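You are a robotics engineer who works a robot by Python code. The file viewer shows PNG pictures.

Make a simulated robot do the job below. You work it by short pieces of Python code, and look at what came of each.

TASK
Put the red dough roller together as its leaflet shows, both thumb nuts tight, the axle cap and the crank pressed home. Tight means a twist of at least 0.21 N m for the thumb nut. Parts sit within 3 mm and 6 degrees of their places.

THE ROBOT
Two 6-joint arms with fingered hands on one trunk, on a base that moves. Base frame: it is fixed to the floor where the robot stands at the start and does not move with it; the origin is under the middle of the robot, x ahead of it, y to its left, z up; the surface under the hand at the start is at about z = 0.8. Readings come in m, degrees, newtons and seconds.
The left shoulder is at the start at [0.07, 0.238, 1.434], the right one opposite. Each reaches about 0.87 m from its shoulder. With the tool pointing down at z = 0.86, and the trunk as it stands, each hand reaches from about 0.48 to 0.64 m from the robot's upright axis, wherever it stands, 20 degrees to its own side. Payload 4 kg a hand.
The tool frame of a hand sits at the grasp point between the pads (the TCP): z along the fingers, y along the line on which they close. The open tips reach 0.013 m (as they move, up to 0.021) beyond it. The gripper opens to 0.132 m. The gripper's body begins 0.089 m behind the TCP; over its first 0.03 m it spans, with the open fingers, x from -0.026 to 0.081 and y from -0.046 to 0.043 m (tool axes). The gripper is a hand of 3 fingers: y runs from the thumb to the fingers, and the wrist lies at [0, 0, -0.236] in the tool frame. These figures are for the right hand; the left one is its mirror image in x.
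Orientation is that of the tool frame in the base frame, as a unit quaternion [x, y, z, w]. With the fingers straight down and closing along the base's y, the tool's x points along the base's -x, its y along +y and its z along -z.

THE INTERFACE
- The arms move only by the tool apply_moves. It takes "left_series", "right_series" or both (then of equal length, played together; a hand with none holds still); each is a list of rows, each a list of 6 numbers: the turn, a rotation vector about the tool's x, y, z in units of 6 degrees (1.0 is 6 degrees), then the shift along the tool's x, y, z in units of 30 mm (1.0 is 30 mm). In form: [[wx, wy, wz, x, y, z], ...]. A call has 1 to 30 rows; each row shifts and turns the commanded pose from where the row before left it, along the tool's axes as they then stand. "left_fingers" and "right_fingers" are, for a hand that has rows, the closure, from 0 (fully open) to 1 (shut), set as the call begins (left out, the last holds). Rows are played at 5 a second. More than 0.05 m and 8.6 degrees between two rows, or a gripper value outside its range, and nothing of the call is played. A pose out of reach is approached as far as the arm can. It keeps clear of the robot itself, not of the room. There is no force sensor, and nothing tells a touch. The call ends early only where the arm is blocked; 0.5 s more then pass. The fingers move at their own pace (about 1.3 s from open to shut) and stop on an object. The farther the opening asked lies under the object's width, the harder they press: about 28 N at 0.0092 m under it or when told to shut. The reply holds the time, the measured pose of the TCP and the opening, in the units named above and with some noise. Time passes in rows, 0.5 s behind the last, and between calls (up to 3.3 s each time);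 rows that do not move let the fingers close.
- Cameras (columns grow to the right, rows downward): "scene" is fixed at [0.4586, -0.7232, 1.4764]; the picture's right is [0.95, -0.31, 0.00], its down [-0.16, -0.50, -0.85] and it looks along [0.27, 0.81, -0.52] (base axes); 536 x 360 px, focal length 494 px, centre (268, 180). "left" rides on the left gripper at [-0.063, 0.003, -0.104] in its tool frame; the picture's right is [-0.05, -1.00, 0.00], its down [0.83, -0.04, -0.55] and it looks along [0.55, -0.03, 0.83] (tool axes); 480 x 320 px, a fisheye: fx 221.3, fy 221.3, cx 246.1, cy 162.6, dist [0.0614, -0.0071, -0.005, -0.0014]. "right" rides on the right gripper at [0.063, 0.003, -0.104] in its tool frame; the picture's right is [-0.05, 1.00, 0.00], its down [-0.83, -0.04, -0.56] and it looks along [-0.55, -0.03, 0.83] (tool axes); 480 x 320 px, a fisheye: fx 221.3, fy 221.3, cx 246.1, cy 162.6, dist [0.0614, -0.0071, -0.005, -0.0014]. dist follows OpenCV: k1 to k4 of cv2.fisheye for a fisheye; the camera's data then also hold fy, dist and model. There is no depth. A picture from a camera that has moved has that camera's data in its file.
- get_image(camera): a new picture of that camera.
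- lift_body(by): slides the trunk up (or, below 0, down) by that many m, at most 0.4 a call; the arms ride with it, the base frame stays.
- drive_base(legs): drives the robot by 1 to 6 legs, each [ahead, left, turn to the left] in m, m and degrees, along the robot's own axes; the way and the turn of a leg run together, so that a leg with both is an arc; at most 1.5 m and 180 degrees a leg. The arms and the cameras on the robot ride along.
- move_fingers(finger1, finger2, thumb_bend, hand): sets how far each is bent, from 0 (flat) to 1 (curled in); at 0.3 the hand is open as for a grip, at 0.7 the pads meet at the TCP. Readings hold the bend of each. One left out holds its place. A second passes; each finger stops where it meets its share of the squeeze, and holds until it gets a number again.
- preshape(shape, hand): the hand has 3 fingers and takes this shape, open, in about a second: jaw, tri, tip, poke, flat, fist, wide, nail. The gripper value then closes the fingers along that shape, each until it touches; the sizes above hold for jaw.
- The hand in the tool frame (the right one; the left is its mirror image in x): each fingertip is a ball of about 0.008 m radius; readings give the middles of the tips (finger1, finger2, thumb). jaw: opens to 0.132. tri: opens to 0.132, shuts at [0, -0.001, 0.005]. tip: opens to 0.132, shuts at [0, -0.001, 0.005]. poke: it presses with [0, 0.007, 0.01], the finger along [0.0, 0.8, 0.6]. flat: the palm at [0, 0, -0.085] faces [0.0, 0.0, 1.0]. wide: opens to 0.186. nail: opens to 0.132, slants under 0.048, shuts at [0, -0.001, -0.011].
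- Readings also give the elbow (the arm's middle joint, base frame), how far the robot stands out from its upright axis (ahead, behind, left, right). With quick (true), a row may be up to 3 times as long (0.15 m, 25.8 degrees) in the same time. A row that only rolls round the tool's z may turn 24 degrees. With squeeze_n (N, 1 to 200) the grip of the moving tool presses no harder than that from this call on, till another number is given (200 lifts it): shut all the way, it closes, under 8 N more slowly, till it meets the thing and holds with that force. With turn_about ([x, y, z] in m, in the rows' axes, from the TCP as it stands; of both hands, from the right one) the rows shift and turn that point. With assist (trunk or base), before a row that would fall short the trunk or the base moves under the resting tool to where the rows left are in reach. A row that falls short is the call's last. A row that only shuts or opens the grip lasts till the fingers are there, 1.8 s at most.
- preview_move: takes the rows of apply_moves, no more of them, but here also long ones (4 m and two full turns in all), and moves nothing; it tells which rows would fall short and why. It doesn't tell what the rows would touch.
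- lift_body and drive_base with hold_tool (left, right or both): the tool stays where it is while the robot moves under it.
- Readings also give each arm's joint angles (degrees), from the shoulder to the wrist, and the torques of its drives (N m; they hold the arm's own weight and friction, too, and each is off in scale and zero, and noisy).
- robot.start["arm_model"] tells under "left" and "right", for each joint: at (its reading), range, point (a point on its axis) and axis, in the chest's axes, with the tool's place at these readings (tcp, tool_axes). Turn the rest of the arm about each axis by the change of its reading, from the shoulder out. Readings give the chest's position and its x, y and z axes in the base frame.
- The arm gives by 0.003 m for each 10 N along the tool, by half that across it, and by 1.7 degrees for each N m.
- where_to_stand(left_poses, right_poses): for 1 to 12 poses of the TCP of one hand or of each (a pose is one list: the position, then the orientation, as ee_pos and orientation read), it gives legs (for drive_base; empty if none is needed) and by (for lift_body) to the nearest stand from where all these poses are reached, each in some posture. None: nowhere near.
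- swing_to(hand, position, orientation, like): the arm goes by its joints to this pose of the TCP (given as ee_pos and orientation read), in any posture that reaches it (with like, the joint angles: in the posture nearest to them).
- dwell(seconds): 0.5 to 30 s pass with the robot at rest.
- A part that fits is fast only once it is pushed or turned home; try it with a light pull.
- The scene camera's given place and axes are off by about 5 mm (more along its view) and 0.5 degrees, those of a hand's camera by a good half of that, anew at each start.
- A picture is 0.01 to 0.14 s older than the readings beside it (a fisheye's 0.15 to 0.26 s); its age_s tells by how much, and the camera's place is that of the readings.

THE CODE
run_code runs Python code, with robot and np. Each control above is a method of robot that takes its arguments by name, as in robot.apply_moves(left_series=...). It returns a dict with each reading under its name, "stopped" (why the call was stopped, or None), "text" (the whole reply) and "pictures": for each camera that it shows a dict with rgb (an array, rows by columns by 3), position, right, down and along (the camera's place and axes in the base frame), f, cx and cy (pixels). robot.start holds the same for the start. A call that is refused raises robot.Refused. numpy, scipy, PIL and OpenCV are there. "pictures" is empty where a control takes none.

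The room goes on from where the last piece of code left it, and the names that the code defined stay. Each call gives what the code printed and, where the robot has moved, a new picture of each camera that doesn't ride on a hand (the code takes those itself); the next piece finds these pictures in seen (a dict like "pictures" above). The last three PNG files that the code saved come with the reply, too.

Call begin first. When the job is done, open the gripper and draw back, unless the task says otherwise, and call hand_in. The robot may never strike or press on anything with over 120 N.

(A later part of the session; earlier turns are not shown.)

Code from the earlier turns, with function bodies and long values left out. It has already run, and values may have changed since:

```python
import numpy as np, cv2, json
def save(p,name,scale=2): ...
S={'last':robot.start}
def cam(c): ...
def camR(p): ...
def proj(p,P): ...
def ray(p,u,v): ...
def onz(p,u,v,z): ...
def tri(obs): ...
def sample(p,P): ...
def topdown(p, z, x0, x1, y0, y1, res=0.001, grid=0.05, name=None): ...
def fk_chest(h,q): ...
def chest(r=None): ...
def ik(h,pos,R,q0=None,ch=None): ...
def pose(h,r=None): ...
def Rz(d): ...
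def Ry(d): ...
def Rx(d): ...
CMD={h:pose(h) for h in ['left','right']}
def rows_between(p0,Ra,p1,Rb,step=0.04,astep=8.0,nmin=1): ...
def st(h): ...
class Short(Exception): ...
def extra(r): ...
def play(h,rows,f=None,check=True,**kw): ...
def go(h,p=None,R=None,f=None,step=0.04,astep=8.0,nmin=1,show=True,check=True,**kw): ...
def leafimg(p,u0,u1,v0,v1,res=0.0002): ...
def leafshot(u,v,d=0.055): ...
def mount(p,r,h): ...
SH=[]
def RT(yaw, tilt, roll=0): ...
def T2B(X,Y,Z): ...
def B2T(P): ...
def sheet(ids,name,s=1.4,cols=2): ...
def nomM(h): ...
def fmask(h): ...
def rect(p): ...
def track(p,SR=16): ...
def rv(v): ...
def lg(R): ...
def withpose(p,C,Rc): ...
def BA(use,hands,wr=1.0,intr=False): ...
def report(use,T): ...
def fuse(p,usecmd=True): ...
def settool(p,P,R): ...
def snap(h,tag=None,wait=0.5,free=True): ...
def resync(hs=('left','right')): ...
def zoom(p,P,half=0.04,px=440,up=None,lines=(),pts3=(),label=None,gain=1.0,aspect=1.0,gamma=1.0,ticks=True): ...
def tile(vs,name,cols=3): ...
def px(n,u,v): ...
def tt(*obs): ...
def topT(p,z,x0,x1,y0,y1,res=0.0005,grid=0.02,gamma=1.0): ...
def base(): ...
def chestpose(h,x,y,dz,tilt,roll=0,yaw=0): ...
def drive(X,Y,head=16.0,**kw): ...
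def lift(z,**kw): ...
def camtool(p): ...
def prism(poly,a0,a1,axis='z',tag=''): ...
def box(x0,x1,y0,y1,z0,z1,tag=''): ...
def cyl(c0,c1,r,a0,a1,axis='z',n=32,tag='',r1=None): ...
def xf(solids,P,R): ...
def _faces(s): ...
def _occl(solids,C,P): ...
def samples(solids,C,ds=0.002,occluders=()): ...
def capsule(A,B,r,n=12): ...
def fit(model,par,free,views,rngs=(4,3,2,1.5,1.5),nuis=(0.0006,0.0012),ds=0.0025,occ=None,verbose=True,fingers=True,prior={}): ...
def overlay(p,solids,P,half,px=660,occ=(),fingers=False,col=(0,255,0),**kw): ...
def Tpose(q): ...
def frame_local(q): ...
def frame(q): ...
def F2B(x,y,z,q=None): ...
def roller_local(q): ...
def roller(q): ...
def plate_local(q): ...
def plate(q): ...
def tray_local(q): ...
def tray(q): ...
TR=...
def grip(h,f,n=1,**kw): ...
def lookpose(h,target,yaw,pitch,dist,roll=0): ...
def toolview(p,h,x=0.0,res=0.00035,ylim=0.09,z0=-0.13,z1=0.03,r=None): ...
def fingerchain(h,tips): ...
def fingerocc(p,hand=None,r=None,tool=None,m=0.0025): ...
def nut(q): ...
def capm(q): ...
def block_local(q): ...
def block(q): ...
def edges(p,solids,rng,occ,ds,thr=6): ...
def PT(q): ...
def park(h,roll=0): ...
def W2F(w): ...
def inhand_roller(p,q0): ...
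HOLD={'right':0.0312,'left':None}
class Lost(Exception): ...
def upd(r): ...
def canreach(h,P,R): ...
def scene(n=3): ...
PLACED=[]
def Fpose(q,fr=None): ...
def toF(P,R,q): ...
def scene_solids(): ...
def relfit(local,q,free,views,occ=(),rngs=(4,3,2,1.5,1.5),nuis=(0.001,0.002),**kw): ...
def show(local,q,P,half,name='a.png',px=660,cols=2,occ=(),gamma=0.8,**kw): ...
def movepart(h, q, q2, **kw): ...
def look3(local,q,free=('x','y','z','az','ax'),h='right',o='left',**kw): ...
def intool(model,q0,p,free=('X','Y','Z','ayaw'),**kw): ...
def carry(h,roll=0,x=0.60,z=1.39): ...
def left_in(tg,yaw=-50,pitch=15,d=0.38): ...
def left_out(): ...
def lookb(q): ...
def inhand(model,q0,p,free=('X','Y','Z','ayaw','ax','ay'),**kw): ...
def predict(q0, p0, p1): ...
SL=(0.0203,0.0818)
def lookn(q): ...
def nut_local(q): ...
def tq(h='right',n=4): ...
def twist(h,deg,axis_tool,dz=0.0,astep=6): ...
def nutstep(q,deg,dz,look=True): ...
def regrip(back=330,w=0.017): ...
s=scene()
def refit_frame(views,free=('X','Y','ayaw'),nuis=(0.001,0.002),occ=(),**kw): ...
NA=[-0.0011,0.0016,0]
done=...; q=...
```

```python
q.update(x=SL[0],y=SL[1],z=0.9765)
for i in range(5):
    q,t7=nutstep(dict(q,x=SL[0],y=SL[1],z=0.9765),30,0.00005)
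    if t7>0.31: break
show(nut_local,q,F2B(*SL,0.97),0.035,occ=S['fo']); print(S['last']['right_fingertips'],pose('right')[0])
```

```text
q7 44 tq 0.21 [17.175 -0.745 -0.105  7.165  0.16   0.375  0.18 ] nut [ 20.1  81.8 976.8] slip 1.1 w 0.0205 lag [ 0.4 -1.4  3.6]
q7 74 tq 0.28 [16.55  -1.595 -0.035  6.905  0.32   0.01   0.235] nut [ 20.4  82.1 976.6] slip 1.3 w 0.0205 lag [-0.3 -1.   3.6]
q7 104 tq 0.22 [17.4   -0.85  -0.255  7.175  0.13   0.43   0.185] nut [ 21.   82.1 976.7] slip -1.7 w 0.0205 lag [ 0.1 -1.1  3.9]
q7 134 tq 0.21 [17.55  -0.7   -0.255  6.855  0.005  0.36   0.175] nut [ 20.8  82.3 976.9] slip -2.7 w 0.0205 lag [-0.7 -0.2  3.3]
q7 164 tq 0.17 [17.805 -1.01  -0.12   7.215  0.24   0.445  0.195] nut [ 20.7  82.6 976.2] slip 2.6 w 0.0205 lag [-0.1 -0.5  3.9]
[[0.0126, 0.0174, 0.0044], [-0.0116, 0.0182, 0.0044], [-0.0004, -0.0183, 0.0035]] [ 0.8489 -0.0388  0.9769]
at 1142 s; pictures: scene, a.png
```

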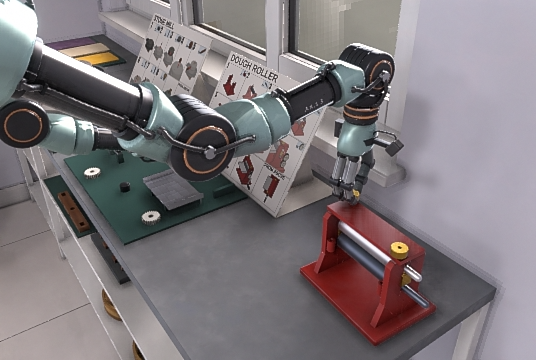

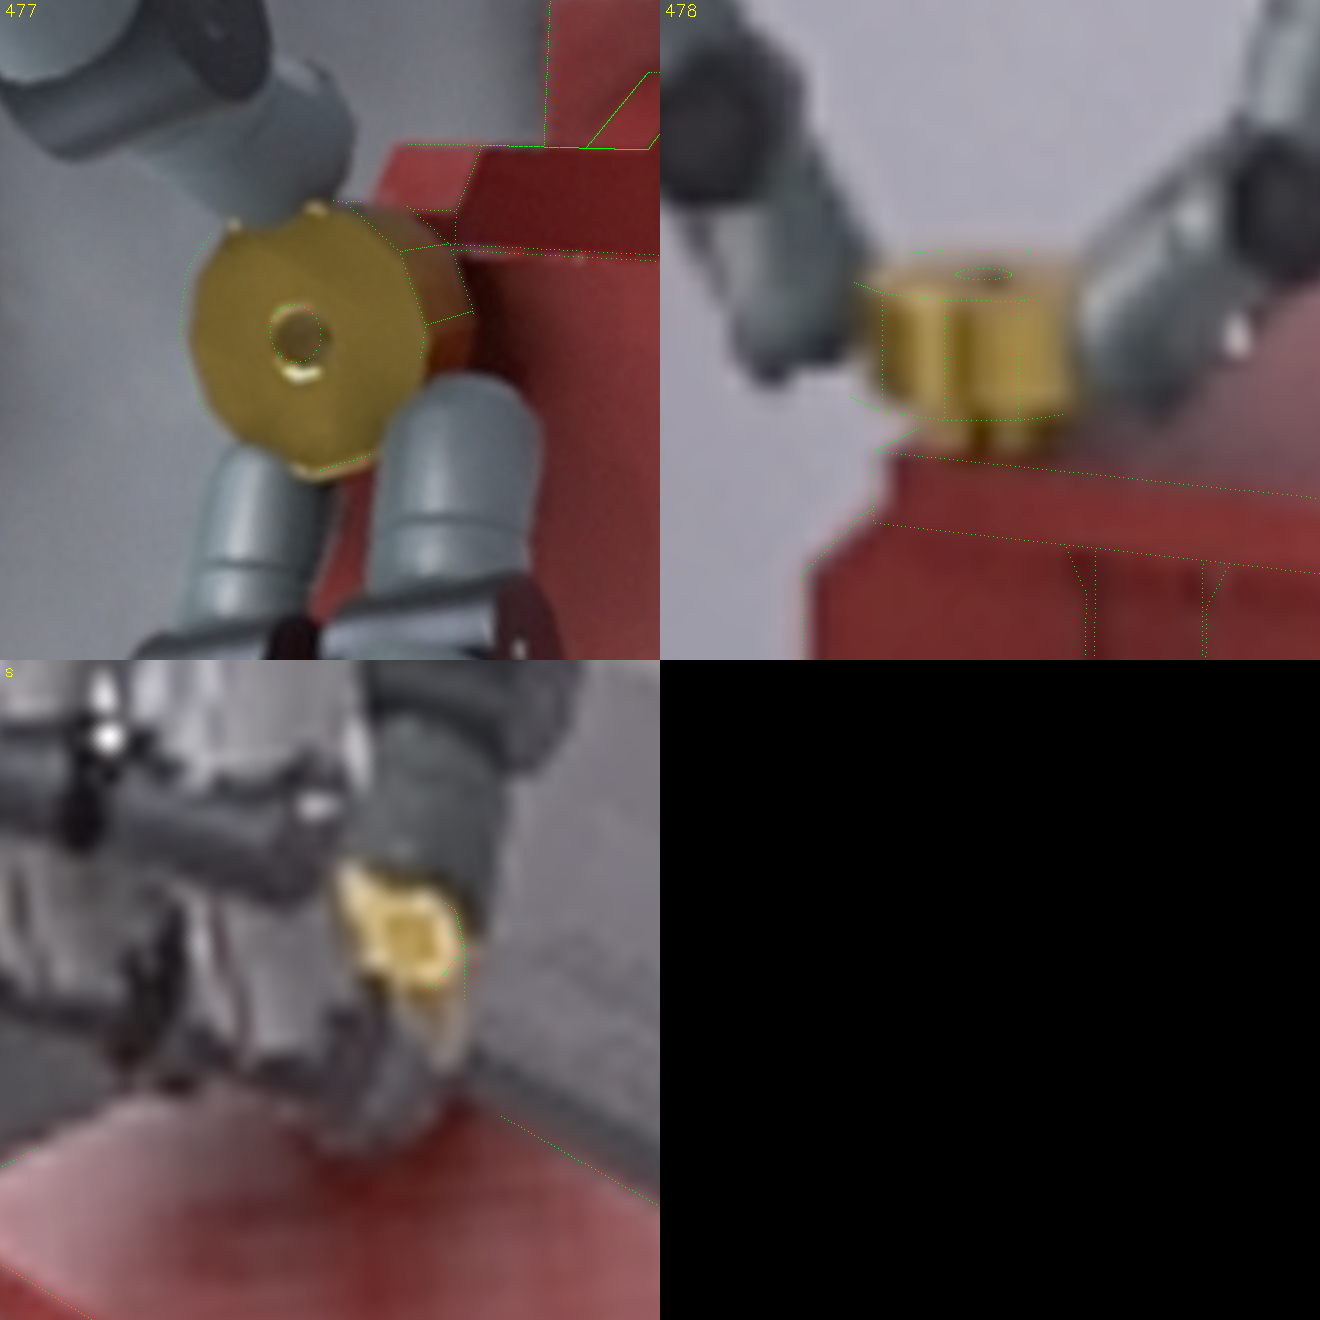

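```python
HOLD['right']=None; grip('right',W2F(0.042),2); go('right',CMD['right'][0]-[0,0,0.002],nmin=2)
regrip(330); q['az']+=np.radians(330)
for i in range(16):
    q,t7=nutstep(dict(q,x=SL[0],y=SL[1],z=0.976),20,0.0)
    if t7>0.29: break
```

```text
right t=1144.1 pos [ 0.8493 -0.0395  0.9757] err mm [ 0.7 -1.1  4.8] rot err [0.38 0.17 0.51] w 0.0417 q [45.8, 0.0, 0.0, 55.4, 0.1, -101.0, 163.8]
regrip w 0.0214 [[0.013, 0.0177, 0.0038], [-0.0121, 0.0166, 0.0051], [-0.0005, -0.0172, 0.0029]] q7 -166.1
q7 -146 tq 0.23 [16.645  1.035 -0.15   6.46  -0.515 -0.07   0.19 ] nut [ 21.8  82.9 974.8] slip -3.7 w 0.0202 lag [0.  0.  3.4]
q7 -126 tq 0.27 [15.365  0.375 -0.06   6.23  -0.295 -0.585  0.23 ] nut [ 20.4  82.  976.2] slip 1.8 w 0.0203 lag [-0.2 -0.3  3.6]
q7 -106 tq 0.21 [15.525  0.065 -0.21   6.055 -0.195 -0.64   0.22 ] nut [ 20.3  82.2 976.2] slip 1.0 w 0.0203 lag [ 0.7 -0.5  4.2]
q7 -86 tq 0.23 [14.415 -0.515 -0.29   6.045  0.07  -1.015  0.2  ] nut [ 20.6  81.8 976. ] slip -0.2 w 0.0203 lag [ 0.5 -0.5  4.1]
q7 -66 tq 0.21 [14.95  -1.4   -0.17   6.025  0.34  -0.76   0.24 ] nut [ 21.   81.6 975.2] slip 0.8 w 0.0203 lag [ 1.1 -1.4  4.1]
q7 -46 tq 0.24 [14.46  -1.595 -0.045  5.61   0.46  -0.315  0.215] nut [ 21.2  81.7 975.2] slip -0.5 w 0.0205 lag [ 1.6 -1.4  3.4]
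q7 -26 tq 0.27 [14.845 -2.015 -0.24   5.74   0.5   -0.265  0.24 ] nut [ 20.6  81.8 975.6] slip 1.2 w 0.0205 lag [ 1.2 -1.1  3. ]
q7 -6 tq 0.27 [15.755 -1.805 -0.035  6.415  0.485 -0.19   0.24 ] nut [ 20.7  82.2 976.2] slip 2.0 w 0.0205 lag [ 0.5 -2.2  3.4]
q7 14 tq 0.3 [17.125 -1.33  -0.12   7.265  0.205  0.495  0.245] nut [ 21.   82.3 976.1] slip -0.4 w 0.0205 lag [ 1.  -2.9  3.7]
q7 34 tq 0.37 [17.445 -0.555 -0.125  7.175  0.04   0.51   0.335] nut [ 20.7  82.1 976.2] slip 2.3 w 0.0205 lag [-0.  -2.2  4. ]
at 1182 s; pictures: scene
```

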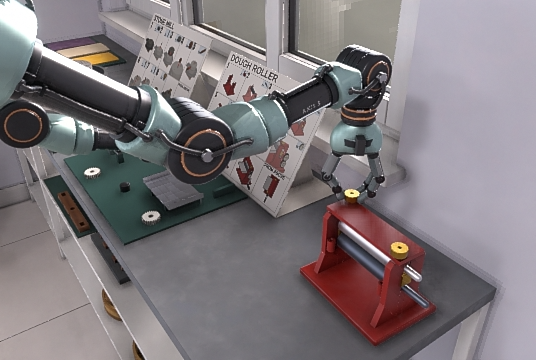

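```python
q,t7=nutstep(dict(q,x=SL[0],y=SL[1],z=0.976),15,0.0)
HOLD['right']=None; grip('right',W2F(0.042),2)
for k in range(2): twist('right',-62,NA,astep=8)
twist('right',6,NA); print('free',tq(n=6)); q['az']+=np.radians(120)
r=grip('right',1.0,4); HOLD['right']=r['right_gripper_width']; print(r['right_gripper_width'],r['right_fingertips'],tq(n=4))
for i in range(14):
    q,t7=nutstep(dict(q,x=SL[0],y=SL[1],z=0.976),7,0.0); t=tq(n=5)[6]; print('   avg',t,S['last']['right_fingertips'])
    if t>0.505: break
```

```text
q7 49 tq 0.2 [16.53   0.36  -0.16   6.57  -0.5   -0.185  0.265] nut [ 20.6  82.3 976.1] slip 5.2 w 0.0203 lag [ 0.7 -0.8  3. ]
free [15.393 -0.06  -0.097  6.177 -0.123 -0.032  0.197]
0.0187 [[0.0123, 0.0165, 0.0053], [-0.012, 0.017, 0.006], [-0.0002, -0.0178, 0.0044]] [16.392 -0.645 -0.188  6.565  0.05   0.21   0.192]
q7 -63 tq 0.27 [17.425 -0.5   -0.085  7.135  0.105  0.39   0.315] nut [ 20.8  81.8 975.2] slip 1.7 w 0.0187 lag [ 0.4 -0.9  3.8]
   avg 0.342 [[0.0123, 0.0165, 0.0053], [-0.0119, 0.0163, 0.0049], [-0.0002, -0.0178, 0.0044]]
q7 -55 tq 0.42 [16.57  -1.35  -0.02   6.685  0.3   -0.03   0.33 ] nut [ 21.2  81.6 975.2] slip 2.5 w 0.0188 lag [ 0.5 -0.6  3.6]
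   avg 0.372 [[0.0123, 0.0165, 0.0053], [-0.0121, 0.0168, 0.0043], [-0.0002, -0.0178, 0.0044]]
q7 -48 tq 0.42 [17.02  -0.815 -0.235  7.27   0.135  0.38   0.36 ] nut [ 21.1  81.7 974.9] slip 5.2 w 0.0188 lag [ 0.9 -0.9  4.1]
   avg 0.396 [[0.0121, 0.0163, 0.0037], [-0.0118, 0.0162, 0.0049], [-0.0002, -0.0178, 0.0044]]
q7 -42 tq 0.42 [17.33  -1.44  -0.275  7.24   0.305 -0.05   0.385] nut [ 20.6  81.9 975.3] slip 3.4 w 0.0188 lag [ 0.6 -1.4  3.1]
   avg 0.414 [[0.0122, 0.0161, 0.0047], [-0.0118, 0.0162, 0.0049], [-0.0002, -0.0178, 0.0044]]
q7 -35 tq 0.45 [16.335 -1.375 -0.275  6.68   0.355 -0.125  0.4  ] nut [ 21.1  82.3 976.4] slip -0.4 w 0.0187 lag [ 0.4 -1.   3.7]
   avg 0.418 [[0.0112, 0.0161, 0.0042], [-0.0117, 0.0165, 0.005], [-0.0002, -0.0178, 0.0044]]
q7 -28 tq 0.46 [16.075 -1.425  0.215  6.46   0.36  -0.245  0.415] nut [ 20.5  82.2 976.3] slip -3.0 w 0.0188 lag [ 0.4 -1.1  3.6]
   avg 0.43 [[0.0118, 0.0152, 0.0039], [-0.0117, 0.0165, 0.005], [-0.0002, -0.0178, 0.0044]]
q7 -20 tq 0.48 [17.055 -0.66  -0.14   7.135  0.135  0.37   0.435] nut [ 20.7  82.3 976.5] slip 3.3 w 0.0183 lag [ 0.7 -0.   3.5]
   avg 0.462 [[0.0118, 0.0152, 0.0039], [-0.0122, 0.0157, 0.0051], [-0.0002, -0.0178, 0.0044]]
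q7 -14 tq 0.55 [16.11  -1.32  -0.105  6.6    0.325 -0.15   0.47 ] nut [ 20.8  82.3 976.3] slip 4.7 w 0.0183 lag [0.9 0.2 3.1]
   avg 0.464 [[0.0118, 0.0152, 0.0039], [-0.0117, 0.0172, 0.005], [-0.0002, -0.0178, 0.0044]]
q7 -7 tq 0.53 [17.12  -0.385 -0.15   6.74   0.065  0.325  0.5  ] nut [ 20.9  82.4 976.1] slip 2.0 w 0.0187 lag [0.6 0.4 3.5]
   avg 0.506 [[0.0118, 0.0152, 0.0039], [-0.0117, 0.0172, 0.005], [-0.0002, -0.0178, 0.0044]]
at 1236 s; pictures: scene
```

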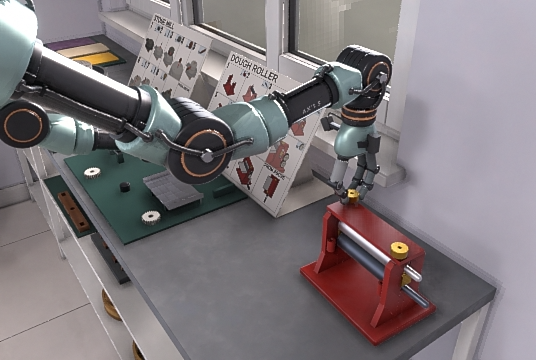

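```python
HOLD['right']=None; grip('right',W2F(0.045),2); resync(['right'])
go('right',CMD['right'][0]+[0,0,0.035],step=0.01); snap('right')
PLACED.append((nut_local,dict(q,x=SL[0],y=SL[1],z=0.9755,ax=0,ay=0)))
left_out()
go('right',CMD['right'][0]+[0,0,0.03],RT(16,15,80),show=False); park('right',20)
drive(0.06,0.41,16); lift(1.335)
upd(robot.preshape(shape='wide',hand='right'))
for f in (0,0.1,0.2,0.25,0.3):
    r=grip('right',f); print(f,r['right_gripper_width'],r['right_bend'],r['right_fingertips'])
grip('right',0)
v=[]
for P,R in [(T2B(0.62,0.16,0.93),RT(16,10,0)),(T2B(0.61,0.20,0.93),RT(16,8,80)),(T2B(0.64,0.16,0.93),RT(16,20,170)),(T2B(0.62,0.16,0.92),RT(16,5,60)),(T2B(0.617,0.16,0.88),RT(16,0,0))]:
    go('right',P,R,show=False); v.append(snap('right'))
TR.update(X=0.615,Y=0.159,Z=0.829,ayaw=np.radians(1.5),L=0.0745,h=0.013,py=0.069,px=0.040,pl=0.02)
tile([overlay(p,tray(TR),PT(TR),0.085,440,gamma=0.8) for p in v+[SH[39]]],'a.png',3)
```

```text
right t=1238.8 pos [ 0.8459 -0.0376  1.0097] err mm [1.  1.4 0.1] rot err [ 0. -0. -0.] w 0.0442 q [46.1, -0.3, 0.0, 61.0, -0.3, -107.0, -6.1]
left t=1242.9 pos [0.6314 0.4393 1.1648] err mm [0.6 0.1 1. ] rot err [-0.   -0.1  -0.25] w 0.1319 q [18.6, 16.9, 0.0, 127.6, 15.8, -102.5, 100.2]
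right t=1246.2 pos [ 0.7838 -0.0989  1.1647] err mm [-1.4  0.2 -0.9] rot err [ 0.12 -0.35 -0.29] w 0.0442 q [18.4, 15.0, 0.0, 128.0, 13.8, -102.8, -60.4]
[]
base T [0.059  0.4074 0.    ] 16.1 stands [0.593, 0.261, 0.394, 0.379] t 1249.4
[] [-0.045, 0.4106, 1.3344]
0 0.1848 [0.04, 0.01, 0.0] [[0.012, 0.1002, -0.011], [-0.0122, 0.1029, -0.0127], [0.0001, -0.1019, -0.016]]
0.1 0.165 [0.14, 0.13, 0.03] [[0.0122, 0.0909, -0.0065], [-0.0118, 0.0922, -0.0064], [-0.0003, -0.0928, -0.0075]]
0.2 0.1455 [0.22, 0.22, 0.19] [[0.0115, 0.0829, 0.0015], [-0.0118, 0.0824, 0.001], [-0.0001, -0.0828, 0.0006]]
0.25 0.1336 [0.27, 0.28, 0.3] [[0.0111, 0.0774, 0.0044], [-0.0121, 0.0769, 0.0039], [0.0001, -0.0778, 0.0031]]
0.3 0.129 [0.32, 0.31, 0.31] [[0.0118, 0.0716, 0.0057], [-0.0122, 0.0723, 0.0049], [0.0003, -0.0677, 0.0061]]
at 1272 s; pictures: scene, a.png
```

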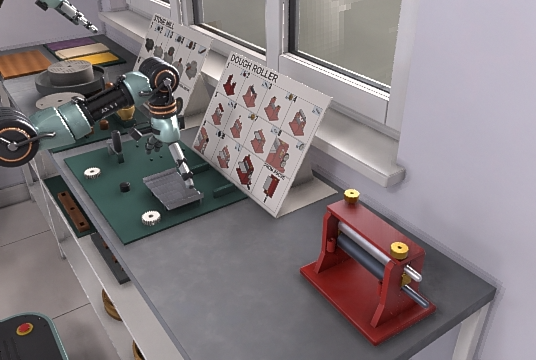

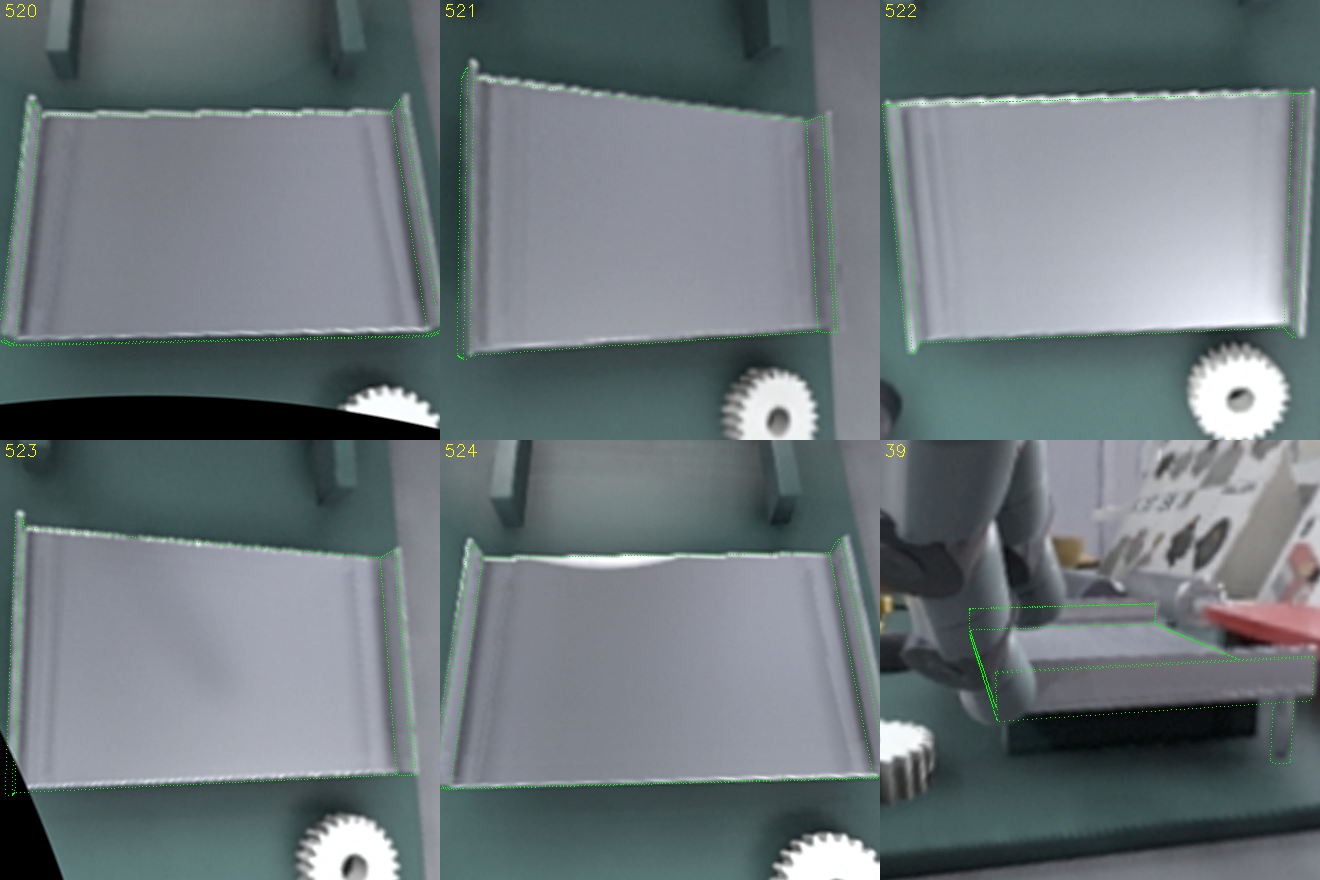

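```python
import inspect
print(len(SH))
sheet([520,521,522,523,524,39],'a.png')
```

```text
525
at 1272 s; pictures: a.png
```

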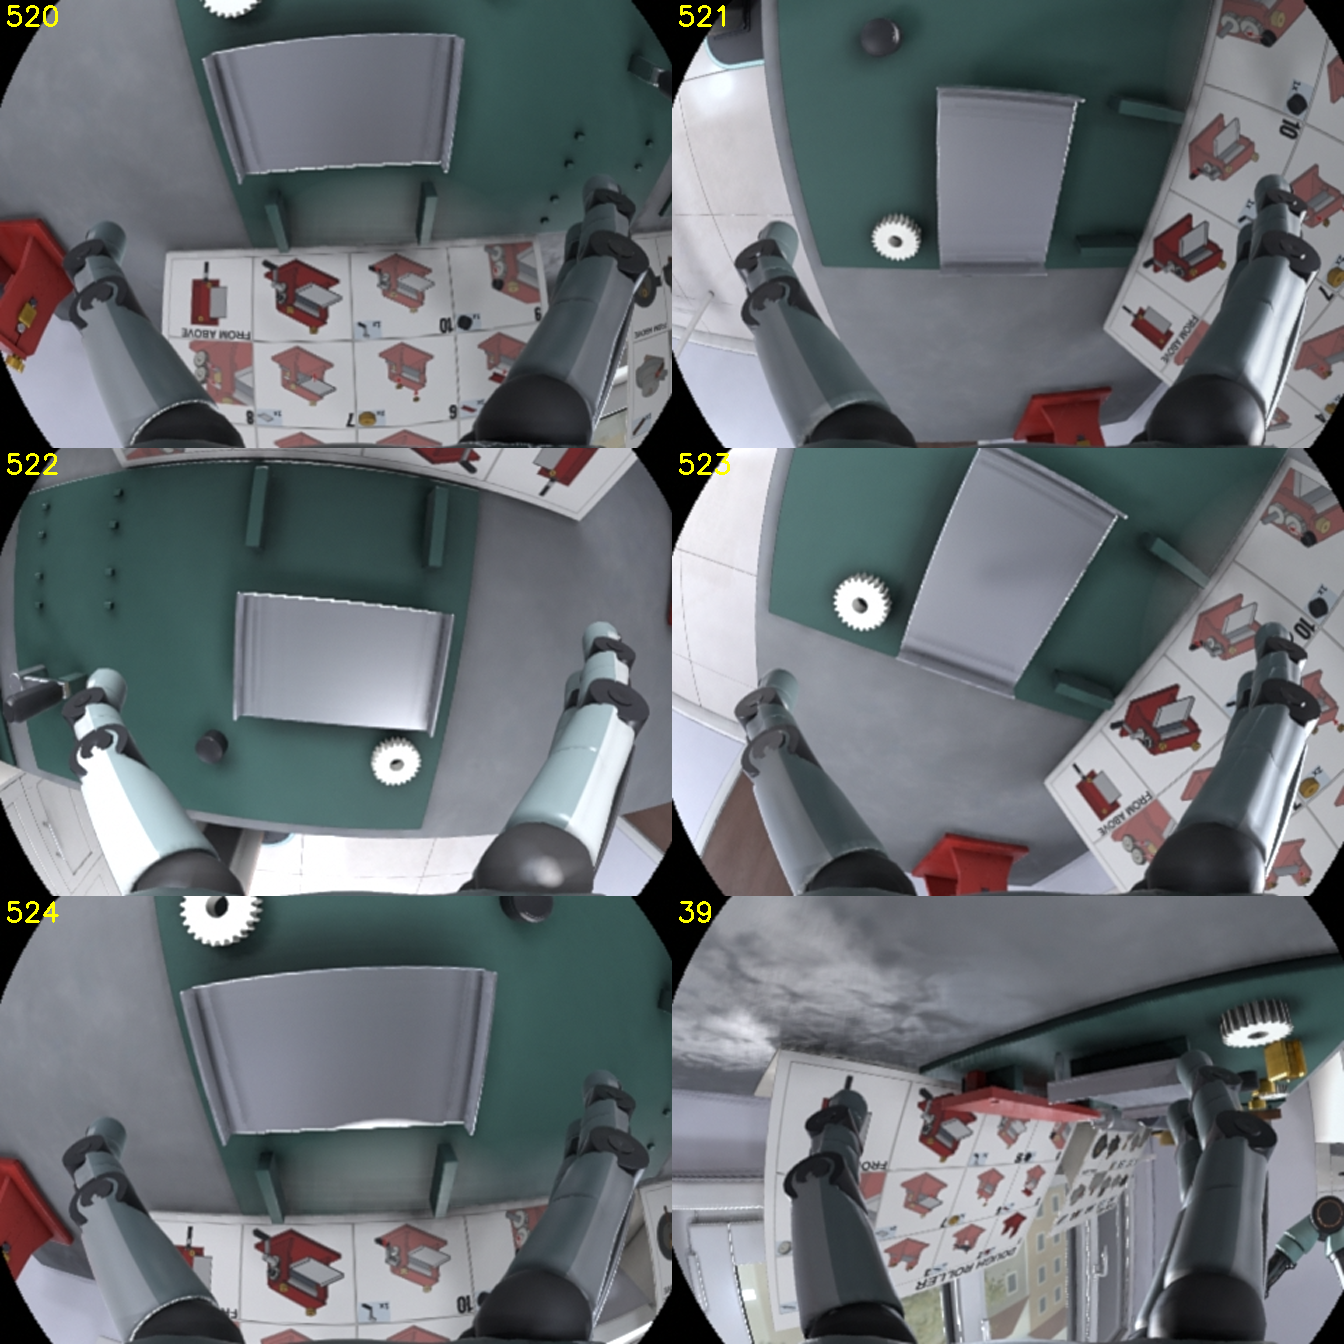

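```python
v=[SH[i] for i in range(520,525)]
q=fit(tray,dict(TR,L=0.0735),['X','Y','ayaw','w','L','Z'],v,rngs=(5,4,3,2,1.5),prior={'Z':0.002})
fv=S['fitviews']
tile([overlay(p,tray(q),PT(q),0.095,660) for p in fv]+[overlay(SH[39],tray(q),PT(q),0.07,660,gamma=0.6)],'a.png',2)
TRq=q
```

```text
X=615.78(0.31) Y=158.04(0.32) ayaw=1.51(0.05) w=45.54(0.16) L=74.41(0.27) Z=830.59(0.71)
n [407, 342, 335, 318, 418] med|r| [0.31, 0.27, 0.18, 0.23, 0.32] nuis mm [[-0.3, -0.1, 0.3], [-0.1, -0.1, -0.4], [-0.8, 0.2, -0.3], [0.2, -0.2, 0.6], [1.0, 0.2, -0.3]]
at 1272 s; pictures: a.png
```

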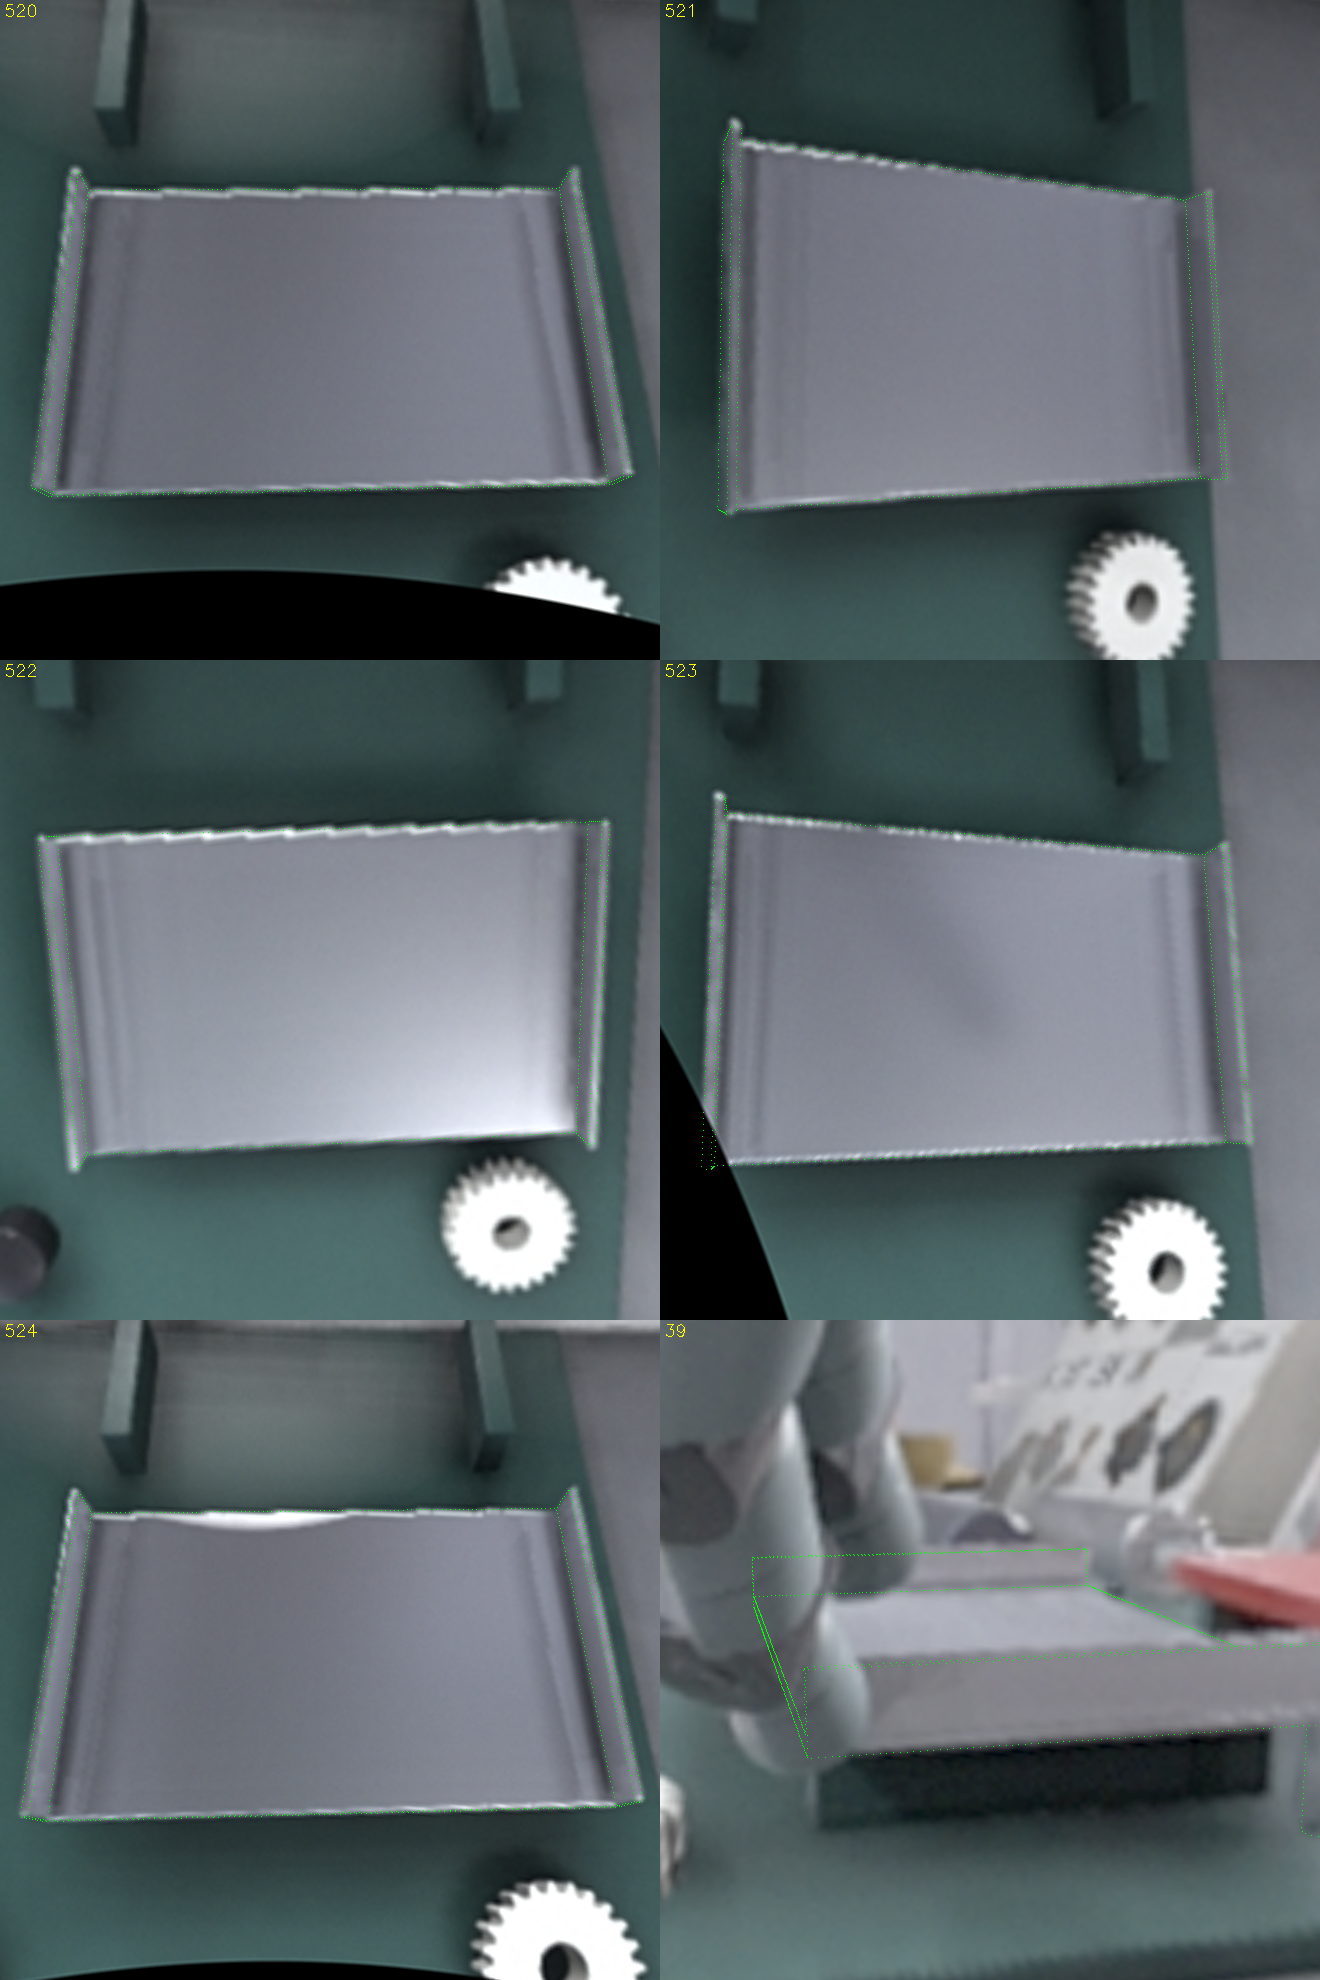

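```python
TR=dict(TRq)
Pq,Rq=Tpose(TR)
Pg=Pq+Rq@np.array([-0.002,0,0]); Rg=RT(15+np.degrees(TR['ayaw']),0,0)
go('right',Pg+[0,0,0.04],Rg,f=0.06)
p=snap('right')
go('right',Pg+[0,0,0.0062],Rg,step=0.01)
p=snap('right'); print(S['last']['right_fingertips'],S['last']['right_gripper_width'])
q=inhand(tray,TR,p,free=('X','Y','ayaw'))
save(p,'a.png',2.5)
print(np.round(np.array(fingerchain('right',S['last']['right_fingertips'])),4))
```

```text
right t=1272.4 pos [0.5524 0.3117 0.8714] err mm [0.4 0.2 0.8] rot err [ 0.15 -0.21  0.29] w 0.175 q [25.1, 3.4, 0.0, 79.5, 3.1, -104.3, -91.3]
right t=1274.1 pos [0.5528 0.3115 0.8359] err mm [ 0.8  0.  -0.9] rot err [ 0.15 -0.21  0.29] w 0.1735 q [24.6, 3.3, 0.0, 73.9, 2.9, -98.2, -91.6]
[[0.0119, 0.096, -0.0091], [-0.0124, 0.0963, -0.0098], [0.0001, -0.0965, -0.0101]] 0.1735
in tool [-0.7  0.9  6.1] angles [1.53 0.   0.  ] w 0.1735 [[0.0119, 0.096, -0.0091], [-0.0124, 0.0963, -0.0098], [0.0001, -0.0965, -0.0101]]
[[[ 0.0119  0.03   -0.088 ]
  [ 0.0119  0.068  -0.052 ]
  [ 0.0119  0.077  -0.016 ]
  [ 0.0119  0.096  -0.0091]]

 [[-0.0124  0.03   -0.088 ]
  [-0.0124  0.068  -0.052 ]
  [-0.0124  0.077  -0.016 ]
  [-0.0124  0.0963 -0.0098]]

 [[ 0.0001 -0.03   -0.088 ]
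  [ 0.0001 -0.072  -0.053 ]
  [ 0.0001 -0.075  -0.018 ]
  [ 0.0001 -0.0965 -0.0101]]]
at 1275 s; pictures: scene, a.png
```

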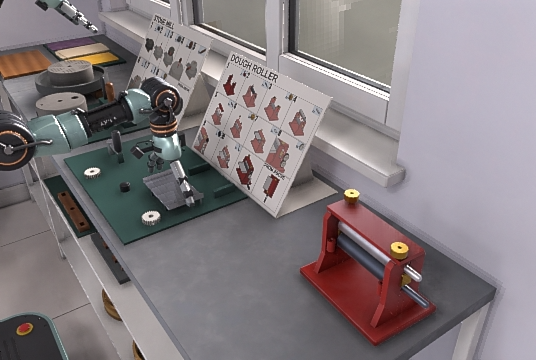

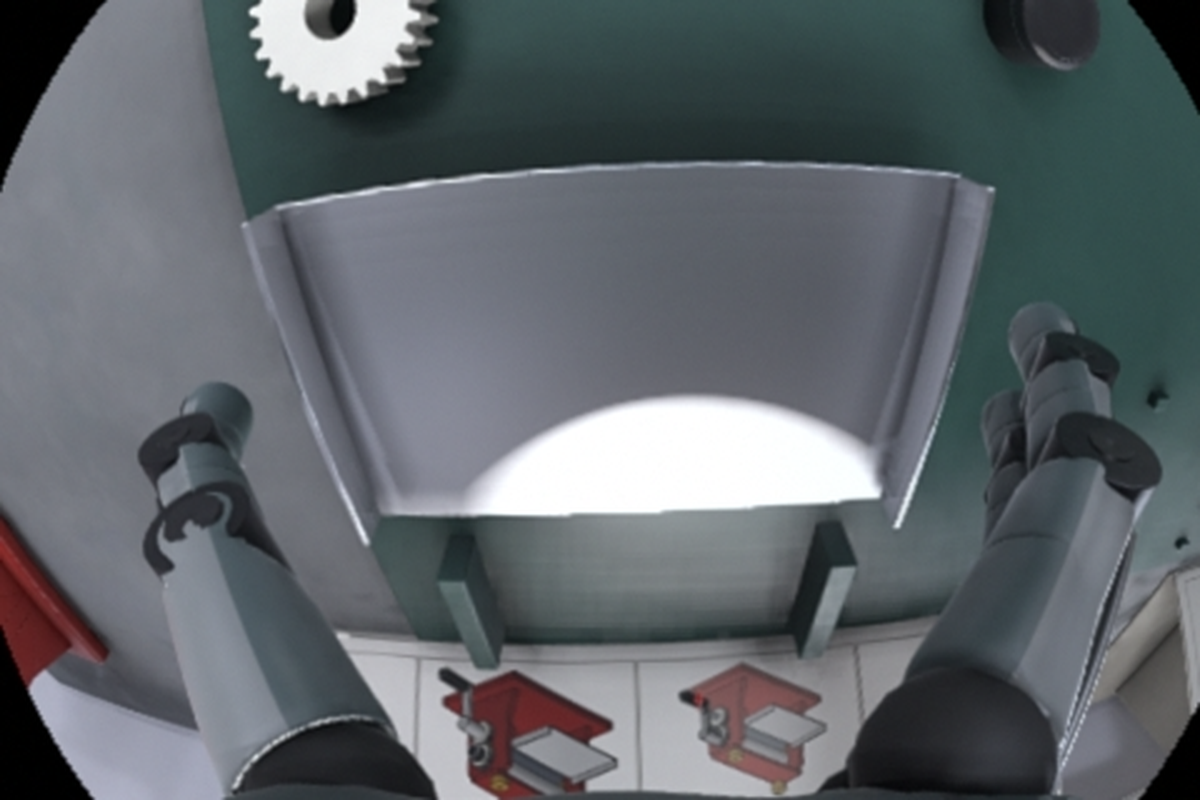

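```python
def fingerchain(h,tips):
    out=[]
    for k,tip in enumerate(tips):
        tip=np.array(tip); x=tip[0]; y=abs(tip[1])
        if k<2:
            ys=[0.008,0.0205,0.027,0.041,0.074,0.1]; j1=(np.interp(y,ys,[0.041,0.046,0.050,0.056,0.068,0.078]),np.interp(y,ys,[-0.04,-0.04,-0.042,-0.045,-0.052,-0.062])); j2=(np.interp(y,ys,[0.025,0.035,0.041,0.052,0.077,0.098]),np.interp(y,ys,[-0.006,-0.007,-0.008,-0.011,-0.016,-0.032])); g=1
        else:
            ys=[0.009,0.022,0.029,0.0415,0.075,0.1]; j1=(np.interp(y,ys,[0.045,0.051,0.055,0.061,0.072,0.08]),np.interp(y,ys,[-0.042,-0.043,-0.044,-0.047,-0.053,-0.063])); j2=(np.interp(y,ys,[0.021,0.032,0.039,0.048,0.075,0.097]),np.interp(y,ys,[-0.012,-0.013,-0.014,-0.016,-0.018,-0.033])); g=-1
        out.append(np.array([(x,g*0.030,-0.088),(x,g*j1[0],j1[1]),(x,g*j2[0],j2[1]),tip]))
    return out
Pc,Rc=CMD['right']; go('right',Pc+Rc@np.array([0,0.0007,0]),show=False)
r=grip('right',0.15,3); print(r['right_gripper_width'],r['right_fingertips'])
p0=snap('right',free=False)
r=grip('right',0.228,4); print(r['right_gripper_width'],r['right_fingertips'])
p1=snap('right',free=False); q1=inhand(tray,TR,p1)
tile([overlay(p,tray(q1),PT(q1),0.12,660) for p in (p0,p1)],'a.png',2)
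```

```text
0.1587 [[0.012, 0.0873, -0.0023], [-0.012, 0.0855, -0.0025], [-0.0004, -0.0879, -0.0041]]
0.1468 [[0.012, 0.0806, 0.0008], [-0.0121, 0.0805, 0.0009], [0.0002, -0.082, 0.0]]
in tool [-0.6 -0.3  6.8] angles [1.52 0.15 0.56] w 0.1481 [[0.012, 0.0806, 0.0008], [-0.0121, 0.0805, 0.0009], [0.0002, -0.082, 0.0]]
at 1280 s; pictures: scene, a.png
```

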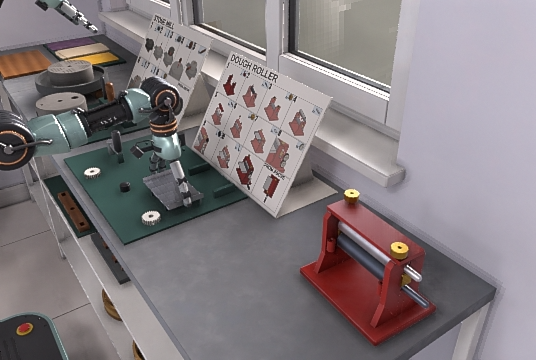

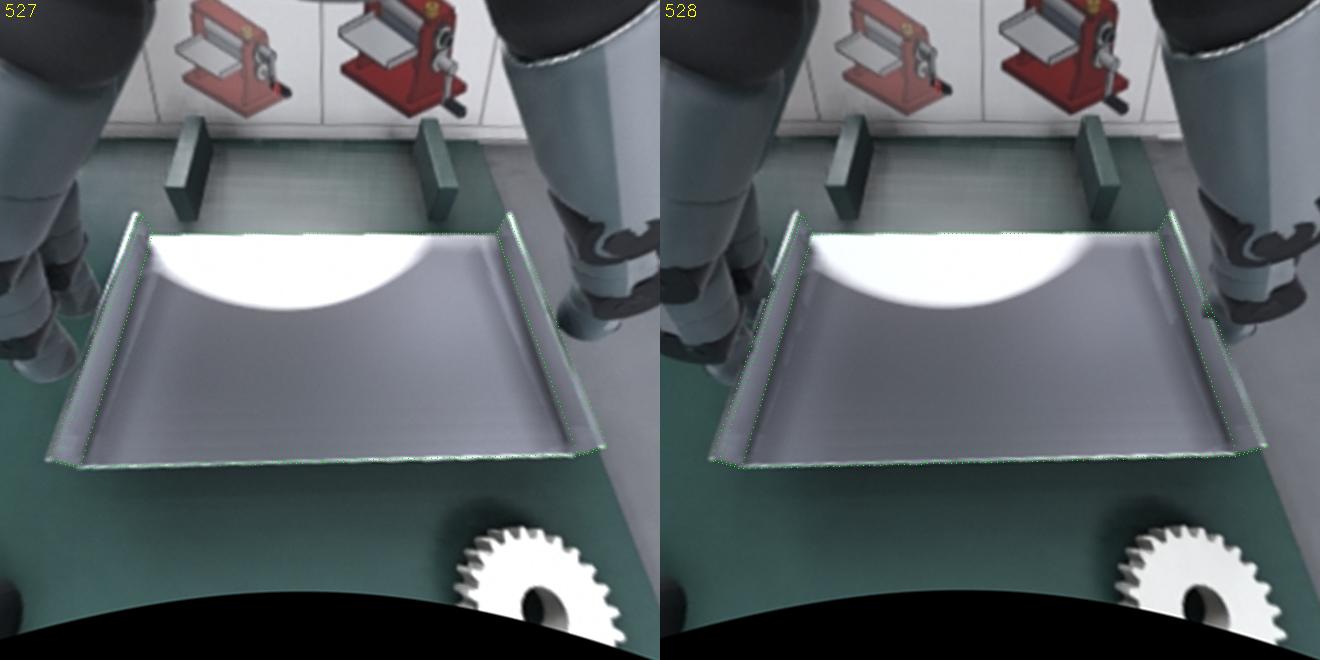

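```python
HOLD['right']=0.147; resync(['right'])
Pc,Rc=CMD['right']; go('right',Pc+[0,0,0.008],step=0.004)
p2=snap('right'); q2=inhand(tray,predict(q1,p1,p2),p2)
go('right',Pc+[0,0,0.022],step=0.005); upd(robot.dwell(seconds=1.5))
p3=snap('right'); q3=inhand(tray,predict(q2,p2,p3),p3)
s=scene()
tile([overlay(p2,tray(q2),PT(q2),0.12,660),overlay(p3,tray(q3),PT(q3),0.12,660),overlay(s,tray(q3),PT(q3),0.1,660)],'a.png',2)
```

```text
right t=1280.7 pos [0.5533 0.3125 0.8432] err mm [ 0.2  1.3 -2.9] rot err [ 0.13 -0.1   0.  ] w 0.1464 q [24.8, 3.1, 0.0, 75.0, 2.8, -99.4, -91.5]
in tool [-0.3  0.3  7. ] angles [1.35 0.13 1.32] w 0.1462 [[0.0114, 0.0807, 0.0011], [-0.0121, 0.0805, 0.0009], [0.0005, -0.0815, 0.0006]]
right t=1282.3 pos [0.552  0.3116 0.8595] err mm [-1.1  0.4 -0.6] rot err [ 0.05 -0.09 -0.02] w 0.1465 q [25.0, 3.2, 0.0, 77.6, 2.9, -102.2, -91.4]
Traceback (most recent call last):
  File "code124", line 4, in <module>
    go('right',Pc+[0,0,0.022],step=0.005); upd(robot.dwell(seconds=1.5))
                                           ~~~^^^^^^^^^^^^^^^^^^^^^^^^^^
  File "code55", line 9, in upd
    HOLD[h]=None; raise Lost('%s width %.4f'%(h,r[h+'_gripper_width']))
                  ^^^^^^^^^^^^^^^^^^^^^^^^^^^^^^^^^^^^^^^^^^^^^^^^^^^^^
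Lost: right width 0.1419
at 1284 s; pictures: scene
```

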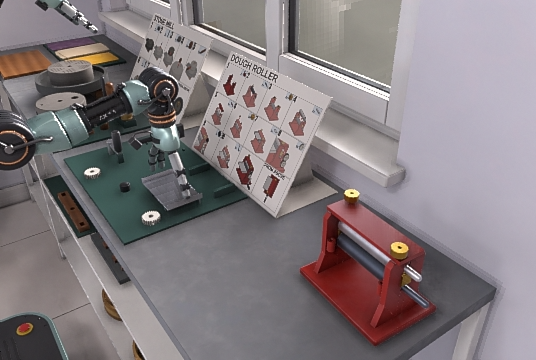

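```python
p3=snap('right',free=False); r=S['last']; print(r['right_gripper_width'],r['right_fingertips'])
s=scene()
tile([overlay(p2,tray(q2),PT(q2),0.12,660),overlay(p3,tray(TR),PT(TR),0.12,660),overlay(s,tray(TR),PT(TR),0.1,660)],'a.png',2)
print({k:v for k,v in r.items() if k not in('pictures','text')})
```

```text
0.1419 [[0.0122, 0.0788, 0.0021], [-0.0121, 0.0789, 0.0024], [0.0001, -0.0811, 0.0009]]
{'stopped': None, 'time': 1284.3, 'left_ee_pos': [0.4119, 0.8368, 1.1163], 'left_orientation': [-0.128, 0.924, 0.05, 0.356], 'left_gripper_width': 0.1319, 'left_shape': 'jaw', 'left_bend': [0.3, 0.3, 0.3], 'left_fingertips': [[-0.0118, 0.0739, 0.0048], [0.0117, 0.0741, 0.0045], [-0.0004, -0.0747, 0.0033]], 'left_joint angles': [18.6, 16.8, 0.0, 127.4, 15.7, -102.3, 100.1], 'left_joint torques': [8.94, 2.51, 0.5, 3.14, -0.13, 0.7, 0.04], 'left_elbow': [0.0472, 0.782, 1.0539], 'right_ee_pos': [0.5515, 0.3111, 0.8595], 'right_orientation': [-0.145, 0.989, 0.0, 0.003], 'right_gripper_width': 0.1419, 'right_shape': 'wide', 'right_bend': [0.25, 0.25, 0.23], 'right_fingertips': [[0.0122, 0.0788, 0.0021], [-0.0121, 0.0789, 0.0024], [0.0001, -0.0811, 0.0009]], 'right_joint angles': [24.9, 3.3, 0.0, 77.7, 2.9, -102.2, -91.4], 'right_joint torques': [11.36, 0.69, -0.18, 6.02, -0.1, -0.06, 0.19], 'right_elbow': [0.2441, 0.2307, 1.0581], 'trunk travel left (down, up)': [-0.781, 0.159], 'robot x, y, heading': [-0.0485, 0.4088, 16.1], 'stands out': [0.587, 0.261, 0.393, 0.354], 'chest position': [-0.0452, 0.4127, 1.3352], 'chest axes': [[0.9609, 0.2769, -0.0026], [-0.2769, 0.9609, -0.0002], [0.0024, 0.0009, 1.0]]}
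at 1284 s; pictures: scene, a.png
```

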